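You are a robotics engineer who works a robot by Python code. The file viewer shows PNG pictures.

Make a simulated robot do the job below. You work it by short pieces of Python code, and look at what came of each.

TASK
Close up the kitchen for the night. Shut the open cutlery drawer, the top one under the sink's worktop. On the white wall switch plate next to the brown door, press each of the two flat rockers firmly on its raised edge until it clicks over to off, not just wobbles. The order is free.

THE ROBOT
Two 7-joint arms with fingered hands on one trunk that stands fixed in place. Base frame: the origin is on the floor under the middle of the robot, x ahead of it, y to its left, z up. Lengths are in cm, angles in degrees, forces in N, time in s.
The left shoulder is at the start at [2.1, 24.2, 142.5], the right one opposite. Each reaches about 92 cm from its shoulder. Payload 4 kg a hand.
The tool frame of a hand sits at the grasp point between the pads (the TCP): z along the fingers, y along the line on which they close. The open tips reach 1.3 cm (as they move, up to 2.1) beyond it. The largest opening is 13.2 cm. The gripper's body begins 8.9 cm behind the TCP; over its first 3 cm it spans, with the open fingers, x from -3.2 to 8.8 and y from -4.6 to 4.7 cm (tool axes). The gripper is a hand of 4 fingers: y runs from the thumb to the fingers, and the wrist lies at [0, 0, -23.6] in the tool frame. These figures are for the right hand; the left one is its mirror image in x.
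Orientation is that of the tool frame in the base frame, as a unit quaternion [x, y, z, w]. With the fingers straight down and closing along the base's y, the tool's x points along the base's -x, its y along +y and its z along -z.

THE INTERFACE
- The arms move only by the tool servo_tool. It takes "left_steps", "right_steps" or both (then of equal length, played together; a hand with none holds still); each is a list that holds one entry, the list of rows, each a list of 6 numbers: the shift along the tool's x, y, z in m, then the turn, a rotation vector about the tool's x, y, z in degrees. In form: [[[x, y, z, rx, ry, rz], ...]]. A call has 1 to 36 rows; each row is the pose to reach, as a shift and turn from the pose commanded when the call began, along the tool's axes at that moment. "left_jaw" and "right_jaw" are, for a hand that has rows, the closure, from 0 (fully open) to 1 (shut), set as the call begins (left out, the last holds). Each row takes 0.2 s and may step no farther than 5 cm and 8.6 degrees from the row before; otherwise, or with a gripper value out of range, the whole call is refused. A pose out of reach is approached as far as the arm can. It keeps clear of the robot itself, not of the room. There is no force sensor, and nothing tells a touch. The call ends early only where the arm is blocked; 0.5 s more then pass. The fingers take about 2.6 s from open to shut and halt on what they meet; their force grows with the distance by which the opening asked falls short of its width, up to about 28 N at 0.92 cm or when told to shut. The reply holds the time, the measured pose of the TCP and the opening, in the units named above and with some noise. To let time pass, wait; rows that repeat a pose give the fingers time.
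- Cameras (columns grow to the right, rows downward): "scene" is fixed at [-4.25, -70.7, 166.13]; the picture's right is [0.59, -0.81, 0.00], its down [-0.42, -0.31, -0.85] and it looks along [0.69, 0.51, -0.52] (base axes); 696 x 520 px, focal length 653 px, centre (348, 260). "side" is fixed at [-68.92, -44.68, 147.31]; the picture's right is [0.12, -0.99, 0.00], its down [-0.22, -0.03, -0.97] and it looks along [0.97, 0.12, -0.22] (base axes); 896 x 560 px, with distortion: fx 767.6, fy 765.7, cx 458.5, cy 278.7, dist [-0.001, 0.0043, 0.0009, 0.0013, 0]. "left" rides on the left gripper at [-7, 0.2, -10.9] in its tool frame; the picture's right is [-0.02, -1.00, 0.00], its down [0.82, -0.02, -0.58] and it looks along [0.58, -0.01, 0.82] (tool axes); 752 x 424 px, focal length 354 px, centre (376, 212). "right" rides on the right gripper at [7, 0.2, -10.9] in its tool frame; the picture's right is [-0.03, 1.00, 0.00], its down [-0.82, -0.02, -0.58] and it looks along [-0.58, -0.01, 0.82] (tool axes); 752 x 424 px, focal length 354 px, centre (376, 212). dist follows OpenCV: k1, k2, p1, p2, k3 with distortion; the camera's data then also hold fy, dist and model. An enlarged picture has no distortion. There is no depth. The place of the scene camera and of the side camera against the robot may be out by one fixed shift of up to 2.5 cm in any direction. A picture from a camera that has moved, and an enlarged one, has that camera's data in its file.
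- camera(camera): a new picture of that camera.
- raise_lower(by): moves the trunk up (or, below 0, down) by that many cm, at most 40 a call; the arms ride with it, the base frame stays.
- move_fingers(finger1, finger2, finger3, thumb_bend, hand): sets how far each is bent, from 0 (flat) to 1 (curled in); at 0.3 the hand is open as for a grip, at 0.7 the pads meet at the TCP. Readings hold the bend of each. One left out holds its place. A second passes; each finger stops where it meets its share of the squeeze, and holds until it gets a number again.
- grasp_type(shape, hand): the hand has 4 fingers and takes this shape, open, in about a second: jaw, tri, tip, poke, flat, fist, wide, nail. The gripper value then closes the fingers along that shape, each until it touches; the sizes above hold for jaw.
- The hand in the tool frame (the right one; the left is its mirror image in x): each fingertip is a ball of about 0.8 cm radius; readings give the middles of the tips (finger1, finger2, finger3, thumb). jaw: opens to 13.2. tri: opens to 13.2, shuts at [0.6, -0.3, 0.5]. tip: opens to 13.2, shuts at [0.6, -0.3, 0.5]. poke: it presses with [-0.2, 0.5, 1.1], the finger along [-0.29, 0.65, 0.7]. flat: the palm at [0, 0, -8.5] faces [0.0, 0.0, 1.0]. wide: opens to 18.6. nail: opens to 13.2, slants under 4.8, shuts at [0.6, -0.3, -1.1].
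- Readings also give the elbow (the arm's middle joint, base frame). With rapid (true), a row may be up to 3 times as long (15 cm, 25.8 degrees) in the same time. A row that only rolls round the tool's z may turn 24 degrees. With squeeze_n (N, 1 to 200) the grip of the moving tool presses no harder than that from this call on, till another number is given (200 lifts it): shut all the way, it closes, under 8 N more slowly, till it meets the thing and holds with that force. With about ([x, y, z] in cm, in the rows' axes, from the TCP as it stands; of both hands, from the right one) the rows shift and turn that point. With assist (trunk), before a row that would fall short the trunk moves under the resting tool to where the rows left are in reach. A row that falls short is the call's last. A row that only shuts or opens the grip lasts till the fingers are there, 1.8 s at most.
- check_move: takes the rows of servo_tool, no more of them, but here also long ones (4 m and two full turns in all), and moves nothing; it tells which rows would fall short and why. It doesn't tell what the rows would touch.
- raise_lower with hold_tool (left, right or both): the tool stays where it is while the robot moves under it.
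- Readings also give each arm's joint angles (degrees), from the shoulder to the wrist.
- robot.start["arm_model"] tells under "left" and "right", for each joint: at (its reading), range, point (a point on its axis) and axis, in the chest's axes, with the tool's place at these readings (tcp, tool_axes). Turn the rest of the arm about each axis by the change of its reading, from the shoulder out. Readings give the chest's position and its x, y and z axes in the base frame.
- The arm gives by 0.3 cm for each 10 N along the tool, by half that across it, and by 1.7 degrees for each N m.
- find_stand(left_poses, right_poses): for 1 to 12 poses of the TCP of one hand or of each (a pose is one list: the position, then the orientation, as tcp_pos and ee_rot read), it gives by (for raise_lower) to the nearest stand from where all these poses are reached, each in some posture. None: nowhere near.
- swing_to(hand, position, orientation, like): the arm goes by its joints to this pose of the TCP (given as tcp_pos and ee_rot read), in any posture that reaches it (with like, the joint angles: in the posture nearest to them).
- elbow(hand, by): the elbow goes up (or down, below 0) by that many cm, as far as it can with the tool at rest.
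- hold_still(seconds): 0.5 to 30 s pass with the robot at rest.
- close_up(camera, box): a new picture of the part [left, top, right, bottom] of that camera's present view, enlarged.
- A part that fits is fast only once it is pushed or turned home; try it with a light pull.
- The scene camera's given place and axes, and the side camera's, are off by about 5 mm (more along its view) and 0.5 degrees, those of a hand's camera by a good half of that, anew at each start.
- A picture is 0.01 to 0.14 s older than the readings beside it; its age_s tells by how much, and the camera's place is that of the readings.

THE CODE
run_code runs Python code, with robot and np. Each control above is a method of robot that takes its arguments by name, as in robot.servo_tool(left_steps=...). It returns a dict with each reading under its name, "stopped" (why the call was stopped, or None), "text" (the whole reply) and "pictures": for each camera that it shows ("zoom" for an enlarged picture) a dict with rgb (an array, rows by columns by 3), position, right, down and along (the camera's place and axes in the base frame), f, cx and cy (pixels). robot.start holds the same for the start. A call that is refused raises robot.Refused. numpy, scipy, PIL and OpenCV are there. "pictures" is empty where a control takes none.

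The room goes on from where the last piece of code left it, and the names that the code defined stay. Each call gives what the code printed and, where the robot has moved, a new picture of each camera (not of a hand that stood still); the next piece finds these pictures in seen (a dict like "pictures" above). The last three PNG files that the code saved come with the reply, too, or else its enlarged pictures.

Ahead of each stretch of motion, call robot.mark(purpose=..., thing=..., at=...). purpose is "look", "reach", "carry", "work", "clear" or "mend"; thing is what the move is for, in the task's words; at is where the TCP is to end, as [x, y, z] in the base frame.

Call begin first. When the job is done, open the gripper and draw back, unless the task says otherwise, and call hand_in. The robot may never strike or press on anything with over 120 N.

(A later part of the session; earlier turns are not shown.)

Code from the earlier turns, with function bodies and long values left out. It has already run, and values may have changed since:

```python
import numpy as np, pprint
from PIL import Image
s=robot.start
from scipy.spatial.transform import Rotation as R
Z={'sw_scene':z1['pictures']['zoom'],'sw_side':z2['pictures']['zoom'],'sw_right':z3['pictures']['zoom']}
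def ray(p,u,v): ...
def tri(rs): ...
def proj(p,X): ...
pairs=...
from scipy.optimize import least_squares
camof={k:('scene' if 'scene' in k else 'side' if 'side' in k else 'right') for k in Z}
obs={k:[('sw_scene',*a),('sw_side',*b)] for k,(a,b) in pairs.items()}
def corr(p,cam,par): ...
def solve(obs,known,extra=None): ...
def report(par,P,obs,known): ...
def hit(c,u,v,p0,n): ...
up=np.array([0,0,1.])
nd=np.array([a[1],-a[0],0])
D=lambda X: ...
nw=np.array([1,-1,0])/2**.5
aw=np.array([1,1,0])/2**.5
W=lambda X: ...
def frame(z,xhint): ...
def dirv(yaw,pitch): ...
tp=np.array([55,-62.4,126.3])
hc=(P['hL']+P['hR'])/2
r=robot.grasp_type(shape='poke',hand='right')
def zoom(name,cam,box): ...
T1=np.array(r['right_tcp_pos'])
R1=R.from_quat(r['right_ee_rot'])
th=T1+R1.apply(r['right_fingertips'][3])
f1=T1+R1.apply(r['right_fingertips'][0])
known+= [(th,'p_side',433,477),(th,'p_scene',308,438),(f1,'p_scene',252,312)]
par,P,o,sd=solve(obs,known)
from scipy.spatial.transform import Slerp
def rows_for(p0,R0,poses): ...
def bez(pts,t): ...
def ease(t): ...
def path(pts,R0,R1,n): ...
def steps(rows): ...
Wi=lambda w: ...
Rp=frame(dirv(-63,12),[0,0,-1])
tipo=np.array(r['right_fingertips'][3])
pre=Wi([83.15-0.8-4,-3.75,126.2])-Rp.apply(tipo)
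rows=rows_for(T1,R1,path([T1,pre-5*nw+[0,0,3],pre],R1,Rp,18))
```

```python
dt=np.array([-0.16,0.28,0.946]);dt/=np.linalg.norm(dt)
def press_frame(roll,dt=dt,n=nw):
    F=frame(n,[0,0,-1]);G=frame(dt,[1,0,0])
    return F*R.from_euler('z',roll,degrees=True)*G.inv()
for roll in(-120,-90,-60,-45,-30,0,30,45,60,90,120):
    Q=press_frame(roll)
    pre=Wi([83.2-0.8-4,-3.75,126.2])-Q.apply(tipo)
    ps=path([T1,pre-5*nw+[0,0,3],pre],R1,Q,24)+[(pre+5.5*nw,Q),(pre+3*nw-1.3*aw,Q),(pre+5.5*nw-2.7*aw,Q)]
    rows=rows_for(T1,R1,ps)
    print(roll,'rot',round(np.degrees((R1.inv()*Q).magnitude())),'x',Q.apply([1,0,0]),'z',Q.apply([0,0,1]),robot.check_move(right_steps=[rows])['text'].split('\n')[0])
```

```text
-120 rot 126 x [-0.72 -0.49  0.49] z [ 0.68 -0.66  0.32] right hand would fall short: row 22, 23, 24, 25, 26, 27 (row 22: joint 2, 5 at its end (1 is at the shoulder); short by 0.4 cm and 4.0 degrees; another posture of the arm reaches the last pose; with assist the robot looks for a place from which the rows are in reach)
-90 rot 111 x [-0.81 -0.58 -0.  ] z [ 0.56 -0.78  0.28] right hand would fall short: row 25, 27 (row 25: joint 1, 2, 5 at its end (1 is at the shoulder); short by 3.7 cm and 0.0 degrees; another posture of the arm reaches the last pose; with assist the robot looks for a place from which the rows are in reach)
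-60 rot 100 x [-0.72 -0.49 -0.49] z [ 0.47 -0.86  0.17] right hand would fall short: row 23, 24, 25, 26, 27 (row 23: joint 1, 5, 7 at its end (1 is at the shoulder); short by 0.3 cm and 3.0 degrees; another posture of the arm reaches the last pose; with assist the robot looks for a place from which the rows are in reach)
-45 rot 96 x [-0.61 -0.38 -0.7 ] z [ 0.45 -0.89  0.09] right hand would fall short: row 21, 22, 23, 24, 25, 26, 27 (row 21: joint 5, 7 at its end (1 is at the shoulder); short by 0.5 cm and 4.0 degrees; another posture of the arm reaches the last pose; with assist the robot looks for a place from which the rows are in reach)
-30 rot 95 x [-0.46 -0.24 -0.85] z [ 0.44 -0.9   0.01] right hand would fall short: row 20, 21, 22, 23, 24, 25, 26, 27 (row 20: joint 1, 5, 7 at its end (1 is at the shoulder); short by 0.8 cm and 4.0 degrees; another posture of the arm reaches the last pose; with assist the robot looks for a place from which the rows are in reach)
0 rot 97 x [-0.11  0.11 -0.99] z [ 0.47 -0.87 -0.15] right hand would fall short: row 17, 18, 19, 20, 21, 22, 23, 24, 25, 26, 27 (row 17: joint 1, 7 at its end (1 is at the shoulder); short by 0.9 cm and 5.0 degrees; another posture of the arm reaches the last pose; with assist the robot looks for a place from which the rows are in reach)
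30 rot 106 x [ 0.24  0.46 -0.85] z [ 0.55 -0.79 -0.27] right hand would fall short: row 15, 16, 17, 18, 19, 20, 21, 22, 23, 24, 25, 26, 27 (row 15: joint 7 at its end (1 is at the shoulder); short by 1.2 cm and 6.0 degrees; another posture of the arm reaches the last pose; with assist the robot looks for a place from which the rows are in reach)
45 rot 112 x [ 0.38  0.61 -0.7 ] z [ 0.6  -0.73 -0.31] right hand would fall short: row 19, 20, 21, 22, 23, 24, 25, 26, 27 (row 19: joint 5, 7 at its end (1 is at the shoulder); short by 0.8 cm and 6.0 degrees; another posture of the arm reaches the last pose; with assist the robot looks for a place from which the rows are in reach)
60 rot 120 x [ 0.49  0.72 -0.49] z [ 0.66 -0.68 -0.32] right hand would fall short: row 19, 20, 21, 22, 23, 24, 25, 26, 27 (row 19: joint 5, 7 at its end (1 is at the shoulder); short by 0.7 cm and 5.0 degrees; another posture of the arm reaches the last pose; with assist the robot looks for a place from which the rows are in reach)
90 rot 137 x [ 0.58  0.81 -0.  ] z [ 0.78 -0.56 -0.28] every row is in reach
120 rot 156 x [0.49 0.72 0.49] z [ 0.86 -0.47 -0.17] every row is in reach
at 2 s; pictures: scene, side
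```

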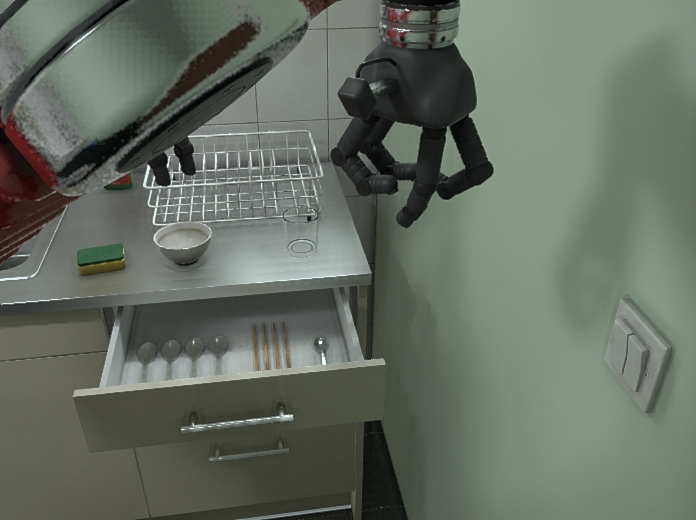

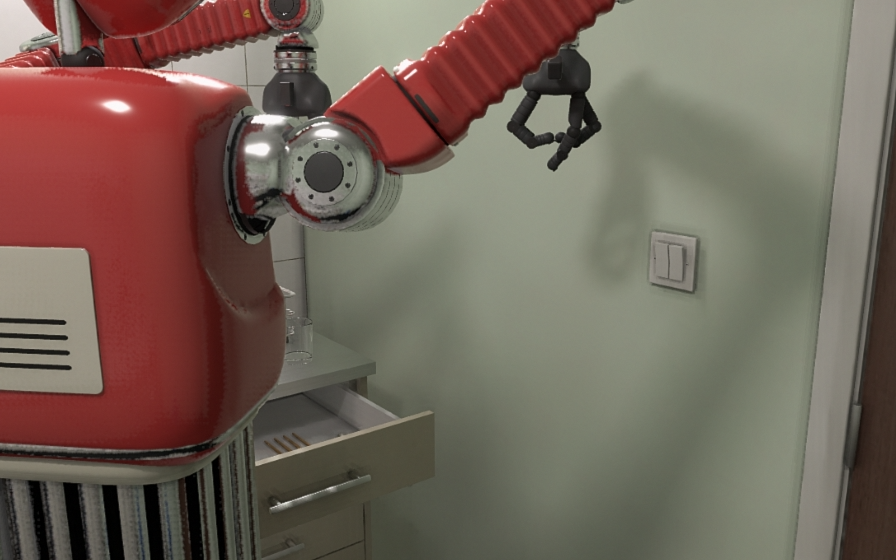

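```python
AM=s['arm_model']
def fk(hand,q,chest=None,full=False):
    m=AM[hand];cp,ca=chest if chest else (np.array(s['chest position']),np.array(s['chest axes']))
    Rm=np.eye(3);t=np.zeros(3);pts=[]
    for i in range(7):
        p=np.array(m['point'][i]);ax=np.array(m['axis'][i]);ax=ax/np.linalg.norm(ax)
        pts.append(Rm@p+t)
        Q=R.from_rotvec(ax*np.radians(q[i]-m['at'][i])).as_matrix()
        t=Rm@(p-Q@p)+t;Rm=Rm@Q
    X=cp+ca.T@(Rm@np.array(m['tcp'])+t);O=R.from_matrix(ca.T@Rm@np.array(m['tool_axes']).T)
    if full: return X,O,[cp+ca.T@p for p in pts]
    return X,O
def ik(hand,X,O,q0,qref=None,chest=None,wref=0.004,margin=8):
    rg=np.array(AM[hand]['range']);qref=q0 if qref is None else qref
    def f(q):
        x,o=fk(hand,q,chest)
        return np.concatenate([x-X,np.degrees((o*O.inv()).as_rotvec())*.5,wref*(q-qref)])
    o=least_squares(f,np.clip(q0,rg[:,0]+margin+.1,rg[:,1]-margin-.1),bounds=(rg[:,0]+margin,rg[:,1]-margin))
    return o.x,np.linalg.norm(o.fun[:6])
q0=np.array(r['right_joint angles']);print(fk('right',q0)[0],fk('right',q0)[1].as_quat())
rng=np.random.default_rng(0);rg=np.array(AM['right']['range'])
for roll in(-90,-45,0,45,90,120,150,180):
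    Q=press_frame(roll);pre=Wi([83.2-0.8-2,-5,126.2])-Q.apply(tipo)
    sols=[]
    for k in range(8):
        q,e=ik('right',pre,Q,q0 if k==0 else rng.uniform(rg[:,0],rg[:,1]),q0,margin=15)
        if e<0.3 and not any(np.abs(q-x).max()<5 for x in sols): sols.append(q)
    sols.sort(key=lambda q:np.linalg.norm(q-q0))
    for q in sols[:2]: print(roll,q.round(),round(np.linalg.norm(q-q0)),'elbow',fk('right',q,full=True)[2][3].round(),'wrist',fk('right',q,full=True)[2][5].round())
```

```text
[ 40.86 -43.9  141.58] [0. 1. 0. 0.]
-90 [  6.  41.  -7. 103. 118.  66.  86.] 196 elbow [  8. -47. 116.] wrist [ 40. -41. 120.]
-90 [  9.  52. -19. 103. -55. -76. -88.] 269 elbow [  8. -51. 120.] wrist [ 40. -41. 120.]
-45 [ 12.  30.  -1. 104. 125.  71. 111.] 205 elbow [ 12. -42. 113.] wrist [ 42. -39. 124.]
-45 [ 18.  51. -23. 104. -41. -88. -53.] 255 elbow [ 12. -51. 121.] wrist [ 42. -39. 124.]
0 [ 17.  24.   8. 110. 140.  75. 135.] 222 elbow [ 14. -39. 112.] wrist [ 42. -39. 130.]
0 [ 25.  59. -27. 110. -18. -94. -12.] 237 elbow [ 13. -54. 126.] wrist [ 42. -39. 130.]
45 [-39. 132.  -1. 115.  24. -70.  93.] 179 elbow [ 19. -51. 159.] wrist [ 38. -43. 134.]
45 [ 20.  71. -24. 115.   1. -84.  35.] 208 elbow [  9. -57. 131.] wrist [ 38. -43. 134.]
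90 [-25. 109.  -5. 118.   3. -61. 121.] 163 elbow [  9. -58. 151.] wrist [ 34. -47. 133.]
90 [ -6.  86.  -8. 118.   3. -63.  94.] 168 elbow [  5. -59. 139.] wrist [ 34. -47. 133.]
120 [-10.  98. -18. 117. -13. -56. 148.] 162 elbow [  6. -59. 146.] wrist [ 32. -49. 130.]
120 [102.  -8. 123. 117.   2. -74. -92.] 334 elbow [ 37. -22. 148.] wrist [ 32. -49. 130.]
150 [-16.  54.  15. 114. -20. -39. 133.] 153 elbow [ -1. -53. 123.] wrist [ 32. -50. 126.]
150 [-22.  96. -11. 114. 149.  60.   7.] 230 elbow [  6. -59. 144.] wrist [ 32. -50. 126.]
180 [ -6.  30.  22. 110. -26. -24. 141.] 155 elbow [  2. -43. 112.] wrist [ 32. -49. 122.]
180 [ -8.  80. -19. 110. 136.  60.  28.] 214 elbow [  4. -59. 135.] wrist [ 32. -49. 122.]
at 2 s; pictures: none, as the robot has not moved
```

```python
Rp=press_frame(95)
pre=Wi([83.25-0.8-2.5,-3.7,126.2])-Rp.apply(tipo)
ps=path([T1,pre-7*nw+[0,0,1],pre],R1,Rp,23)
rows=rows_for(T1,R1,ps);print(steps(rows))
chk=robot.check_move(right_steps=[rows+rows_for(T1,R1,[(pre+4*nw,Rp),(pre+4*nw-2.7*aw,Rp)])])['text'];print(chk)
if 'every row' in chk and steps(rows)[1]<8.6:
    robot.mark(purpose='reach',thing='left rocker of the wall switch',at=list(map(float,pre)))
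    r=robot.servo_tool(right_steps=[rows]);print(r['text'])
```

```text
(np.float64(1.5882769231945066), np.float64(8.067888019460566))
every row is in reach
right fingertips at the last pose, as now bent (base frame): [[52.9, -60.7, 128.3], [50.8, -63.6, 127.7], [50.5, -63.2, 126.2], [54.7, -63.9, 126.3]]
clock: 8.0
left_tcp_pos: [39.2, -7.75, 138.48]
left_ee_rot: [0.0, 1.0, 0.0, -0.001]
left_opening: 13.2
left_shape: jaw
left_bend: [0.3, 0.3, 0.3, 0.3]
left_fingertips: [[-1.79, 7.39, 0.51], [1.85, 7.35, 0.54], [1.81, -7.45, 0.43], [-1.76, -7.41, 0.46]]
left_joint angles: [108.9, 4.3, -78.9, 89.2, -71.0, 102.1, -1.2]
left_elbow: [35.56, 23.53, 154.61]
right_tcp_pos: [53.21, -58.88, 126.27]
right_ee_rot: [0.722, 0.341, 0.303, 0.52]
right_opening: 0.0
right_shape: poke
right_bend: [0.8, 0.81, 0.8, 0.31]
right_fingertips: [[1.76, 1.17, -3.37], [-1.79, 1.08, -3.36], [-1.81, -1.08, -3.34], [0.04, -0.02, 0.67]]
right_joint angles: [-29.6, 122.9, -9.3, 118.5, 1.9, -61.4, 143.0]
right_elbow: [13.79, -54.25, 157.51]
right joints allow a turn about the tool's z of: [220.0, -340.0]
trunk travel left (down, up): [-65.0, 10.5]
chest position: [0.14, 0.05, 142.39]
chest axes: [[1.0, -0.0001, -0.0036], [0.0001, 1.0, 0.0001], [0.0036, -0.0001, 1.0]]
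at 8 s; pictures: scene, right, side
```

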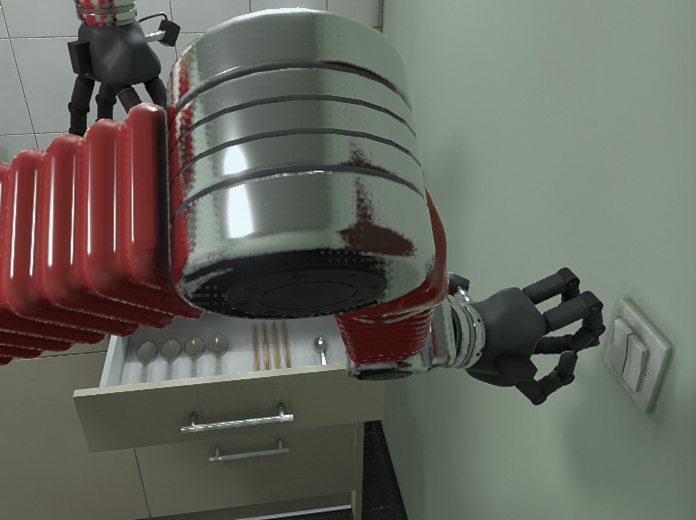

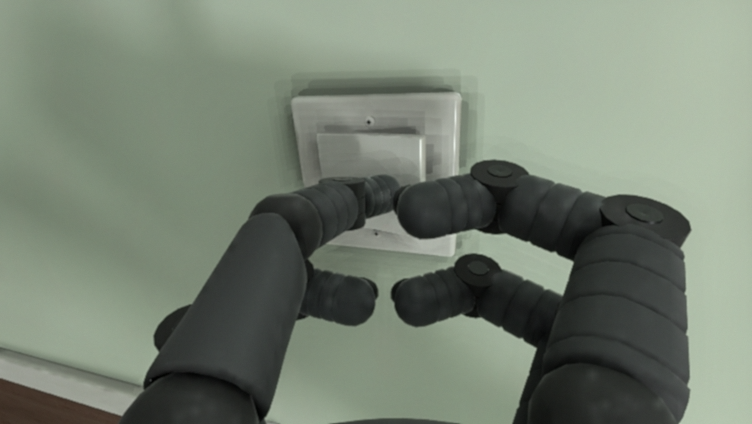

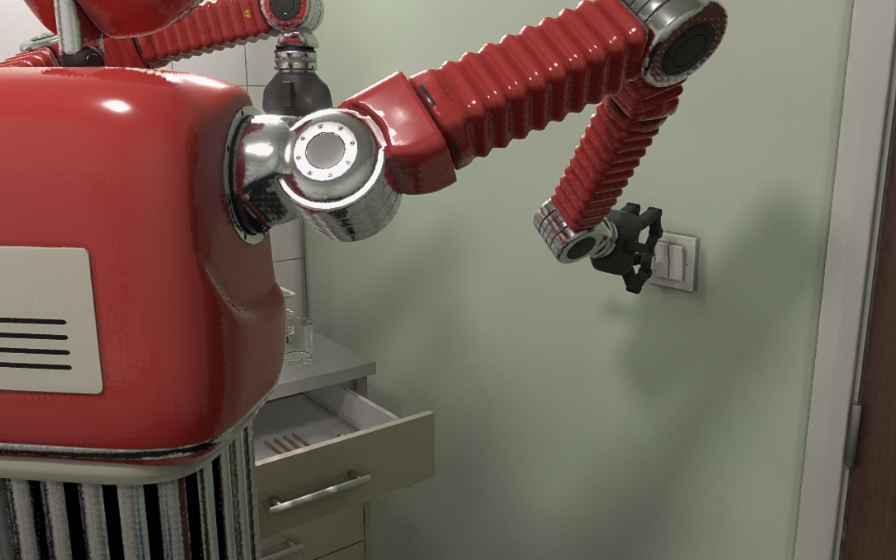

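```python
zoom('a_right','right',[270,70,480,280])
zoom('a_side','side',[620,215,730,305])
zoom('a_scene','scene',[550,285,696,425])
def tipnow(r,hand='right',i=3):
    return np.array(r[hand+'_tcp_pos'])+R.from_quat(r[hand+'_ee_rot']).apply(r[hand+'_fingertips'][i])
print(W(tipnow(r)))
for c in['a_right','a_side','a_scene']:
    q=corr(Z[c],camof[c],par);print(c,'tip',proj(q,tipnow(r)))
    print({n:proj(q,P[n]).round().tolist() for n in ['screwL','screwR','r1TL','r1TR','plateTL']})
```

```text
[ 79.88  -3.85 126.07]
a_right tip [386.04 248.97]
{'screwL': [357.0, 105.0], 'screwR': [373.0, 331.0], 'r1TL': [463.0, 137.0], 'r1TR': [464.0, 239.0], 'plateTL': [542.0, 55.0]}
a_side tip [283.45 232.23]
{'screwL': [321.0, 270.0], 'screwR': [520.0, 309.0], 'r1TL': [323.0, 175.0], 'r1TR': [403.0, 189.0], 'plateTL': [306.0, 105.0]}
a_scene tip [304.36 197.13]
{'screwL': [393.0, 192.0], 'screwR': [511.0, 334.0], 'r1TL': [396.0, 130.0], 'r1TR': [444.0, 184.0], 'plateTL': [418.0, 50.0]}
at 8 s; pictures: 057_zoom.png, 058_zoom.png, 059_zoom.png
```

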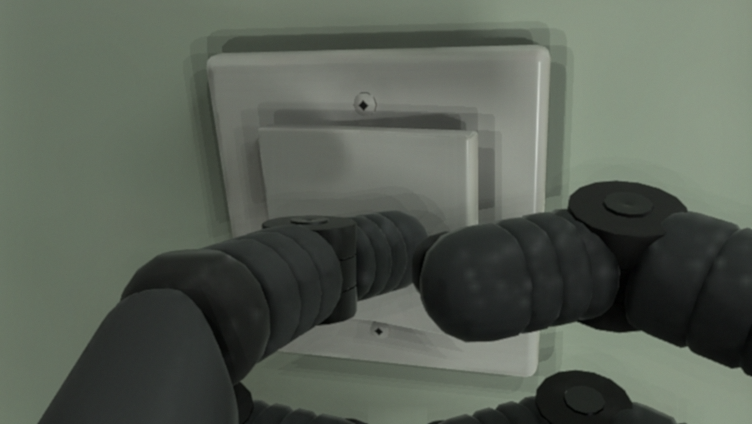

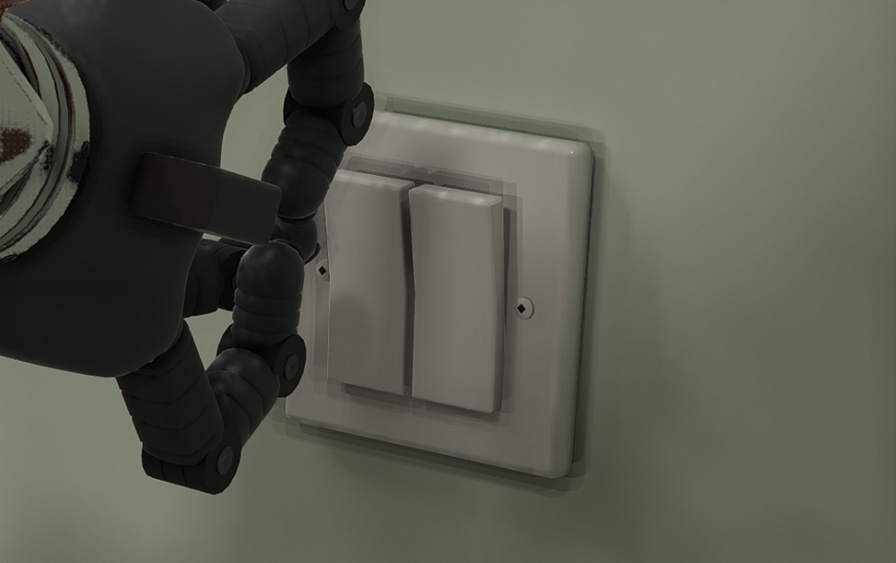

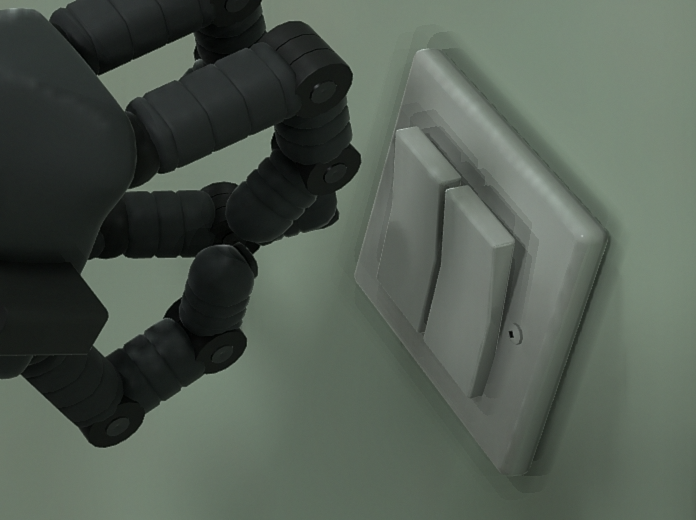

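```python
obs['screwL'].append(('a_right',363,105));obs['screwR'].append(('a_right',378,331));obs['r1TL'].append(('a_right',467,134))
known+=[(tipnow(r),'a_scene',309,202),(tipnow(r),'a_side',287,233)]
par,P,o,sd=solve(obs,known);print(par,o.cost,np.abs(o.fun).max())
for n in list(pairs)+['screwL']: print(n,W(P[n]),sd[n])
print(W(tipnow(r)))
```

```text
[ 0.19  0.56  1.78  0.02  0.21  0.11 -0.27 -0.07 -0.42 -0.   -0.16 -0.03
  0.14 -0.07  0.28 -0.39 -0.24 -0.45  0.08  0.18 -0.01] 15.827687237474828 1.8447188415015952
plateTL [ 84.18  -0.87 128.6 ] [0.24 0.08 0.12]
plateTR [ 84.34  -9.11 128.41] [0.11 0.08 0.1 ]
plateBR [ 84.29  -9.08 120.15] [0.13 0.08 0.12]
plateBL [ 84.19  -0.8  120.25] [0.15 0.08 0.12]
screwR [ 83.96  -8.06 124.33] [0.09 0.08 0.09]
r1TL [ 83.07  -2.41 127.03] [0.1  0.07 0.09]
r1TR [ 83.13  -4.88 127.03] [0.14 0.08 0.11]
r2TL [ 83.04  -5.18 127.09] [0.13 0.07 0.1 ]
r2TR [ 83.13  -7.57 127.01] [0.13 0.08 0.1 ]
r2BR [ 83.85  -7.47 121.49] [0.15 0.08 0.13]
r1BR [ 83.74  -4.81 121.57] [0.13 0.08 0.11]
screwL [ 83.86  -1.92 124.38] [0.12 0.09 0.1 ]
[ 79.88  -3.85 126.07]
at 8 s; pictures: none, as the robot has not moved
```

```python
def relrows(r,hand,deltas):
    Q=R.from_quat(r[hand+'_ee_rot'])
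    return [[*(Q.inv().apply(d)/100),0,0,0] for d in deltas]
t0=tipnow(r)
wp=[Wi([d,-3.62,126.35]) for d in(80.9,81.8,82.4,82.8,83.15,83.45)]
robot.mark(purpose='work',thing='left rocker of the wall switch',at=list(map(float,wp[-1]-Rp.apply(tipo))))
r=robot.servo_tool(right_steps=[relrows(r,'right',[p-t0 for p in wp])]);print(r['text']);print(W(tipnow(r)))
cmd_tip=wp[-1]
zoom('b_right','right',[250,50,500,300])
zoom('b_side','side',[620,215,730,305])
zoom('b_scene','scene',[550,285,696,425])
```

```text
clock: 9.6
left_tcp_pos: [39.01, -7.67, 138.55]
left_ee_rot: [0.0, 1.0, -0.001, -0.001]
left_opening: 13.2
left_shape: jaw
left_bend: [0.3, 0.3, 0.3, 0.3]
left_fingertips: [[-1.79, 7.39, 0.51], [1.85, 7.35, 0.54], [1.81, -7.45, 0.43], [-1.76, -7.41, 0.46]]
left_joint angles: [109.0, 4.3, -78.9, 89.2, -70.9, 102.1, -1.2]
left_elbow: [35.51, 23.9, 154.55]
right_tcp_pos: [55.55, -60.53, 126.54]
right_ee_rot: [0.722, 0.343, 0.304, 0.518]
right_opening: 0.0
right_shape: poke
right_bend: [0.8, 0.81, 0.8, 0.31]
right_fingertips: [[1.76, 1.17, -3.37], [-1.79, 1.08, -3.36], [-1.81, -1.08, -3.34], [0.05, 0.04, 0.55]]
right_joint angles: [-32.2, 123.2, -6.6, 112.3, 2.9, -56.1, 142.5]
right_elbow: [14.62, -54.29, 156.96]
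right joints allow a turn about the tool's z of: [60.0, -340.0]
trunk travel left (down, up): [-65.0, 10.5]
chest position: [0.06, 0.12, 142.19]
chest axes: [[1.0, -0.0001, -0.0023], [0.0001, 1.0, -0.0009], [0.0023, 0.0009, 1.0]]
[ 82.6   -3.37 126.43]
at 10 s; pictures: scene, right, side, 061_zoom.png, 062_zoom.png, 063_zoom.png
```

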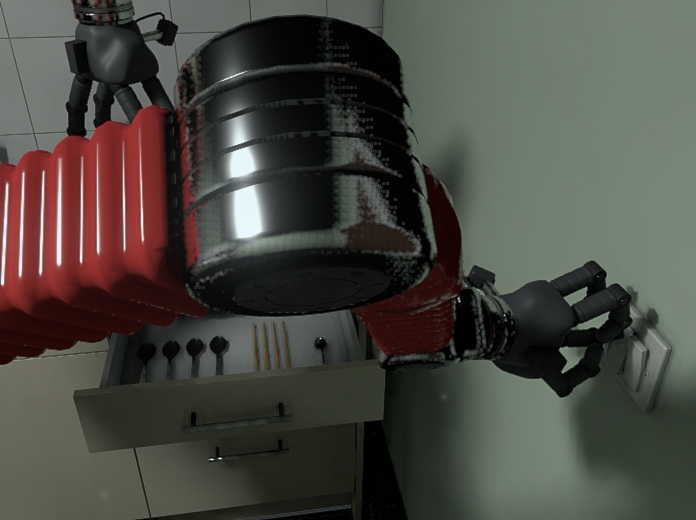

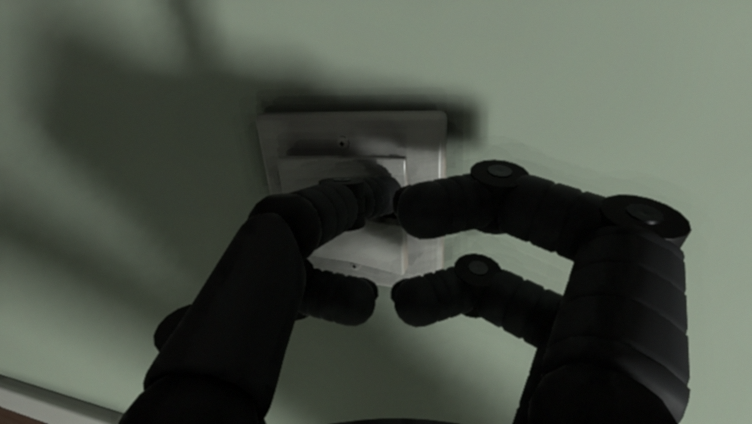

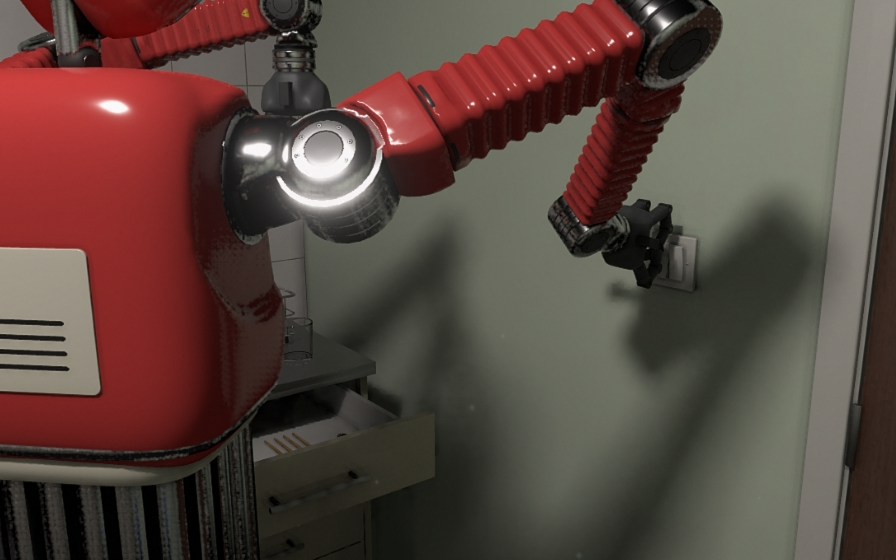

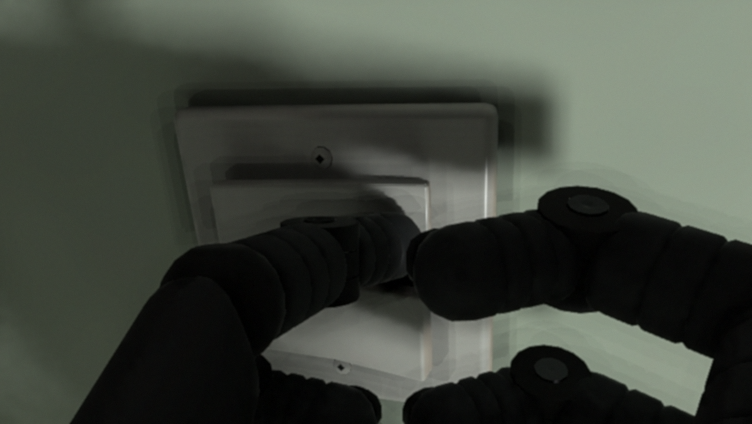

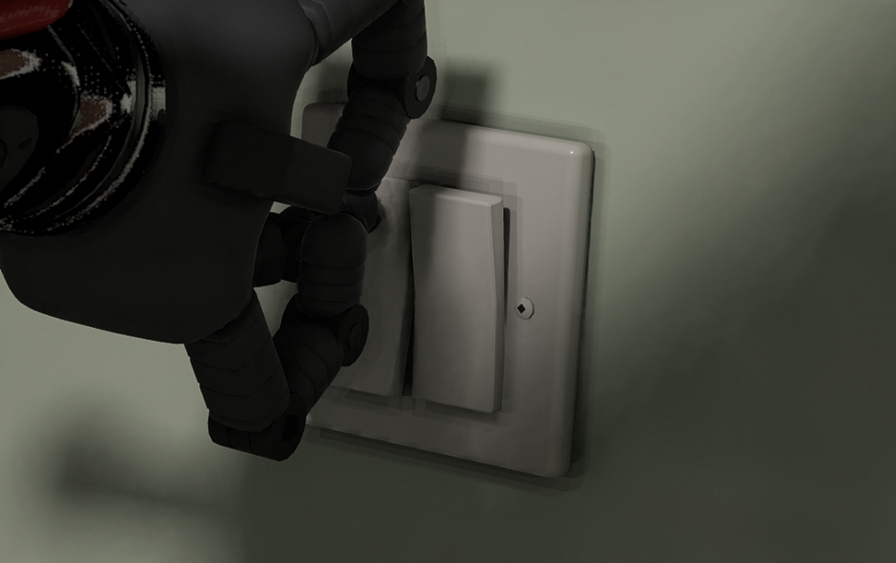

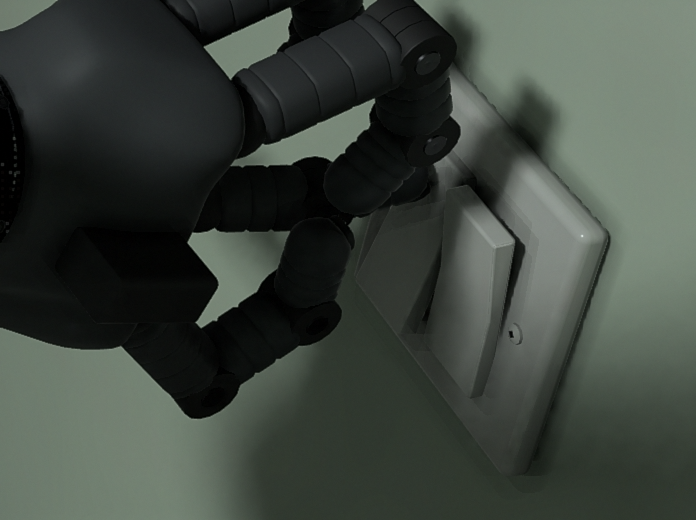

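```python
wp=[Wi(w) for w in([82.2,-3.62,126.35],[81.2,-4.0,126.35],[80.8,-5.0,126.35],[81.0,-6.0,126.35],[81.6,-6.37,126.35],[82.2,-6.4,126.35],[82.65,-6.4,126.35],[83.05,-6.4,126.35],[83.4,-6.4,126.35])]
robot.mark(purpose='work',thing='right rocker of the wall switch',at=list(map(float,wp[-1]-Rp.apply(tipo))))
rows=[[*(Rp.inv().apply(p-cmd_tip)/100),0,0,0] for p in wp]
r=robot.servo_tool(right_steps=[rows]);print(r['text']);print(W(tipnow(r)))
cmd_tip=wp[-1]
zoom('c_right','right',[250,50,500,300])
zoom('c_side','side',[620,215,730,305])
zoom('c_scene','scene',[550,285,696,425])
```

```text
clock: 11.7
left_tcp_pos: [38.97, -7.68, 138.55]
left_ee_rot: [0.0, 1.0, -0.001, -0.001]
left_opening: 13.2
left_shape: jaw
left_bend: [0.3, 0.3, 0.3, 0.3]
left_fingertips: [[-1.79, 7.39, 0.51], [1.85, 7.35, 0.54], [1.81, -7.45, 0.43], [-1.76, -7.41, 0.46]]
left_joint angles: [109.0, 4.3, -78.9, 89.2, -70.9, 102.1, -1.2]
left_elbow: [35.51, 23.9, 154.55]
right_tcp_pos: [53.52, -62.62, 126.66]
right_ee_rot: [0.722, 0.342, 0.303, 0.519]
right_opening: 0.0
right_shape: poke
right_bend: [0.8, 0.81, 0.8, 0.31]
right_fingertips: [[1.76, 1.17, -3.37], [-1.79, 1.08, -3.36], [-1.81, -1.08, -3.34], [0.05, 0.04, 0.55]]
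right_joint angles: [-26.3, 120.9, -13.1, 113.2, -0.3, -54.3, 142.7]
right_elbow: [12.44, -55.1, 156.59]
right joints allow a turn about the tool's z of: [60.0, -350.0]
trunk travel left (down, up): [-65.0, 10.5]
chest position: [0.02, 0.12, 142.19]
chest axes: [[1.0, 0.0, -0.002], [0.0, 1.0, -0.0009], [0.002, 0.0009, 1.0]]
[ 82.65  -6.29 126.55]
at 12 s; pictures: scene, right, side, 066_zoom.png, 067_zoom.png, 068_zoom.png
```

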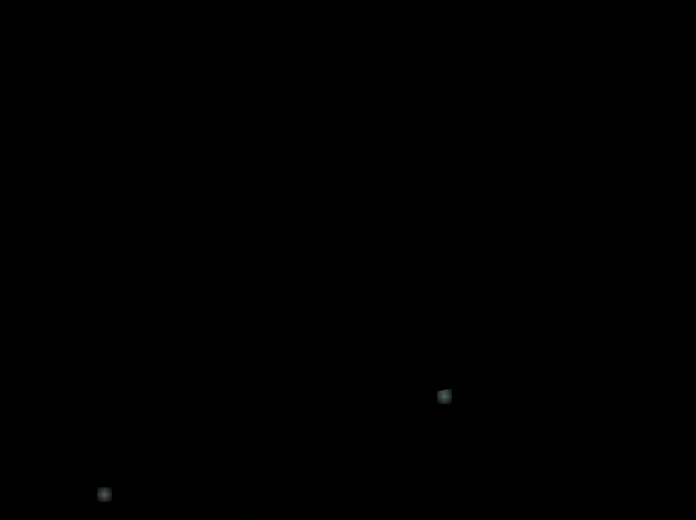

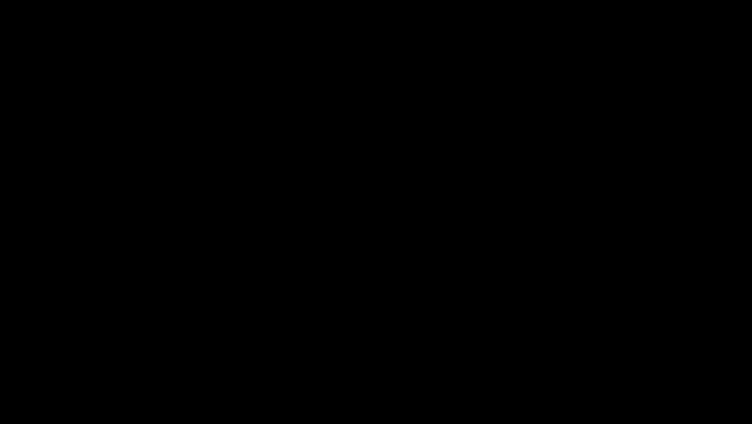

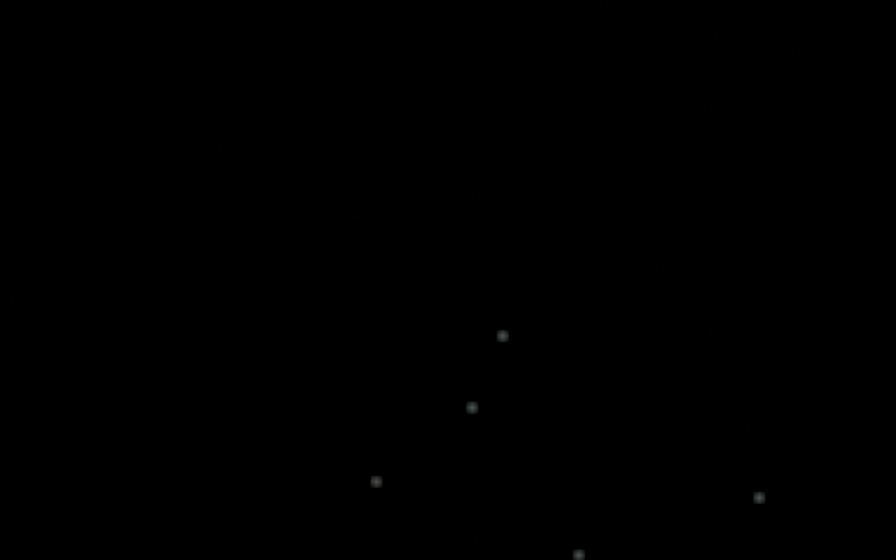

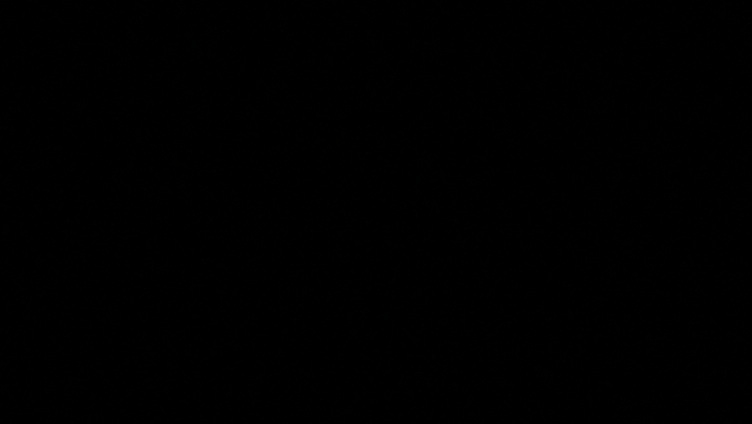

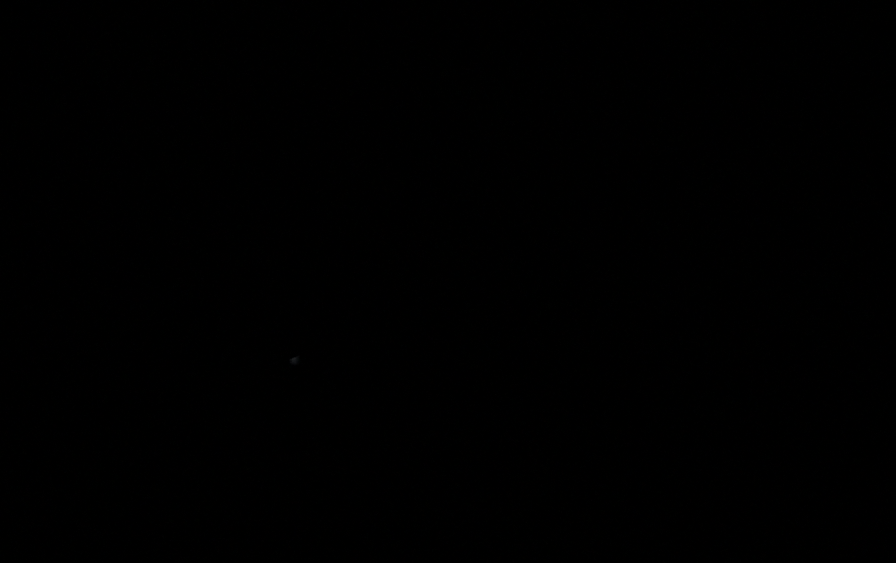

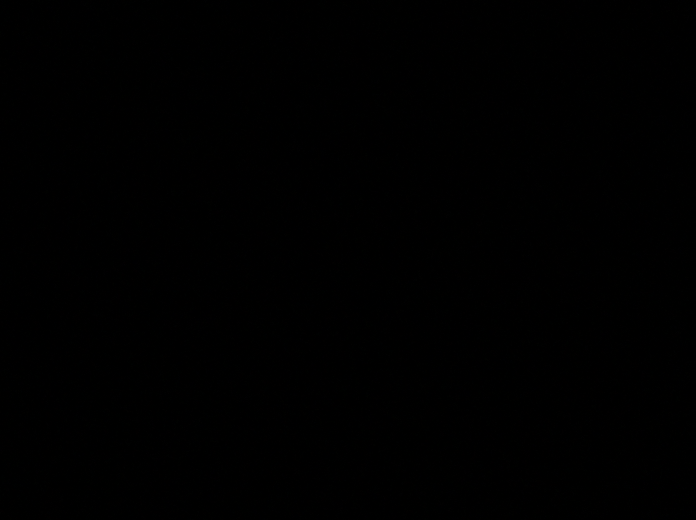

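```python
import cv2
for cam in('scene','side'):
    ims=[robot.camera(camera=cam)['pictures'][cam]['rgb'].astype(float) for _ in range(8)]
    m=np.mean(ims,0);print(cam,m.mean(),np.percentile(m,[1,50,99]),np.abs(ims[0]-ims[1]).mean())
    g=cv2.GaussianBlur(m.mean(2),(0,0),2);lo,hi=np.percentile(g,[1,99])
    Image.fromarray(np.clip((g-lo)/(hi-lo+1e-6)*255,0,255).astype(np.uint8)).save(f'dark_{cam}.png')
```

```text
scene 0.31014934239610964 [0.   0.25 0.75] 0.40020262304745063
side 0.31372875810480444 [0.   0.25 0.75] 0.40020660607993197
at 12 s; pictures: dark_scene.png, dark_side.png
```

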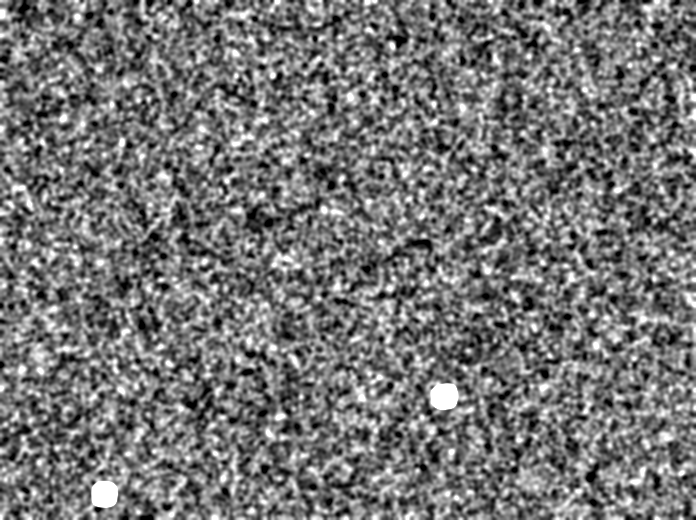

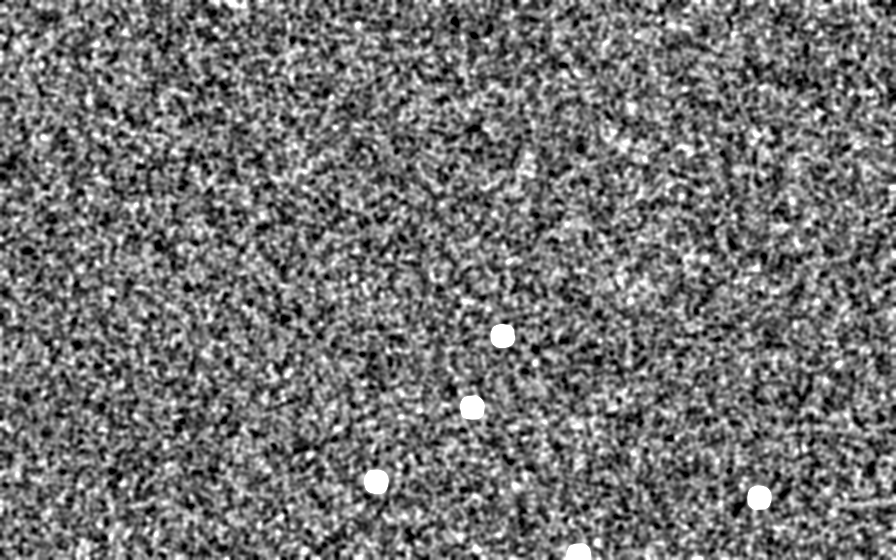

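```python
C={k:corr(Z[k],camof[k],par) for k in Z}
fTL=hit('d_scene2',71,304,P['fTR'],up);a=fTL-P['fTR'];a[2]=0;a/=np.linalg.norm(a);nd=np.array([a[1],-a[0],0])
print('fTR',P['fTR'],'fTL',fTL,'push yaw',np.degrees(np.arctan2(nd[1],nd[0])))
O=P['fTR'].copy();O[2]=0
D=lambda X:np.array([(X-O)@nd,(X-O)@a,X[2]]);Di=lambda d:O+d[0]*nd+d[1]*a+d[2]*up
for n in ['hR','hL','fTR','fTRb','fBR','wTop','wBot','postR','postL']: print(n,D(P[n]),sd[n])
print('h lower',D(hit('d_side',356,525,P['hR'],a)),D(hit('d_scene',369,451,P['hR'],a)),D(hit('d_scene',181,472,P['hL'],a)))
print('front lower',D(hit('d_side',507,512,P['fTR'],a)),D(hit('d_side',506,420,P['fTR'],a)))
print('neighbour gap at z of drawer bottom',D(hit('d_scene2',158,185,[0,0,P['fBR'][2]-.15],up)),D(hit('d_scene2',2,200,[0,0,P['fBR'][2]-.15],up)))
print('worktop edge',[D(hit('scene0',u,v,P['wTop'],up)) for u,v in[(0,305),(200,285.5),(370,273.5)]])
for n,(u,v) in {'sponge':(102,274),'bowl':(184,263),'glass':(302,253)}.items(): print(n,D(hit('scene0',u,v,P['wTop'],up)))
pl=s['pictures']['left'];print('left cam predicted TL,BL',proj(pl,fTL),proj(pl,fTL-[0,0,14.3]))
Image.fromarray(pl['rgb'][0:120,120:320]).resize((1000,600),Image.LANCZOS).save('l0.png')
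Image.fromarray(s['pictures']['left']['rgb']).resize((1504,848),Image.LANCZOS).save('l1.png')
for lat in(28,45):
  for yaw,pit in[(15,30),(15,40),(30,30),(30,40),(45,30)]:
    out=[]
    for xh in([0,0,-1],a,-a):
        q=frame(dirv(yaw,pit),xh).as_quat()
        d0=-5 if lat==28 else -1.3
        out.append(robot.find_stand(left_poses=[list(Di([d0+k,lat,80]))+list(q) for k in(-4,0,15,33)])['text'])
    print(lat,yaw,pit,out)
```

```text
fTR [ 76.16 -20.9   87.61] fTL [36.76 18.55 87.61] push yaw 44.966551671981435
hR [-3.95 17.92 80.6 ] [0.46 0.31 0.47]
hL [-3.67 37.94 80.49] [0.38 0.34 0.43]
fTR [ 0.    0.   87.61] [0.55 0.28 0.47]
fTRb [ 1.76 -0.03 87.51] [0.56 0.29 0.47]
fBR [ 0.15 -0.02 73.42] [0.6  0.3  0.56]
wTop [25.91 -2.11 91.06] [0.96 0.49 0.61]
wBot [26.15 -2.2  88.27] [0.96 0.49 0.62]
postR [-0.6  19.87 80.36] [0.49 0.35 0.51]
postL [-0.31 36.   80.26] [0.41 0.37 0.47]
h lower [26.29 17.92 51.44] [28.18 17.92 37.06] [26.1  37.94 39.51]
front lower [30.76  0.   43.75] [30.37 -0.   53.73]
neighbour gap at z of drawer bottom [30.49 57.22 73.27] [30.44 70.09 73.27]
worktop edge [array([25.9 , 74.1 , 91.06]), array([27.04, 34.51, 91.06]), array([26.26, -1.92, 91.06])]
sponge [34.79 55.66 91.06]
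bowl [36.76 38.34 91.06]
glass [37.15 11.88 91.06]
left cam predicted TL,BL [207.16  30.29] [236.5   18.46]
28 15 30 ['by: -40.0', 'by: -40.0', 'by: -40.0']
28 15 40 ['by: -40.0', 'by: -40.0', 'by: -40.0']
28 30 30 ['by: -40.0', 'by: -60.0', 'by: -40.0']
28 30 40 ['by: -40.0', 'by: -40.0', 'by: -40.0']
28 45 30 ['by: -60.0', 'by: -60.0', 'by: -60.0']
45 15 30 ['by: -20.0', 'by: -20.0', 'by: -20.0']
45 15 40 ['by: -20.0', 'by: -20.0', 'by: -20.0']
45 30 30 ['by: -20.0', 'by: -20.0', 'by: -20.0']
45 30 40 ['by: -20.0', 'by: -20.0', 'by: -20.0']
45 45 30 ['by: -30.0', 'by: -30.0', 'by: -30.0']
at 12 s; pictures: scene, side, l0.png, l1.png
```

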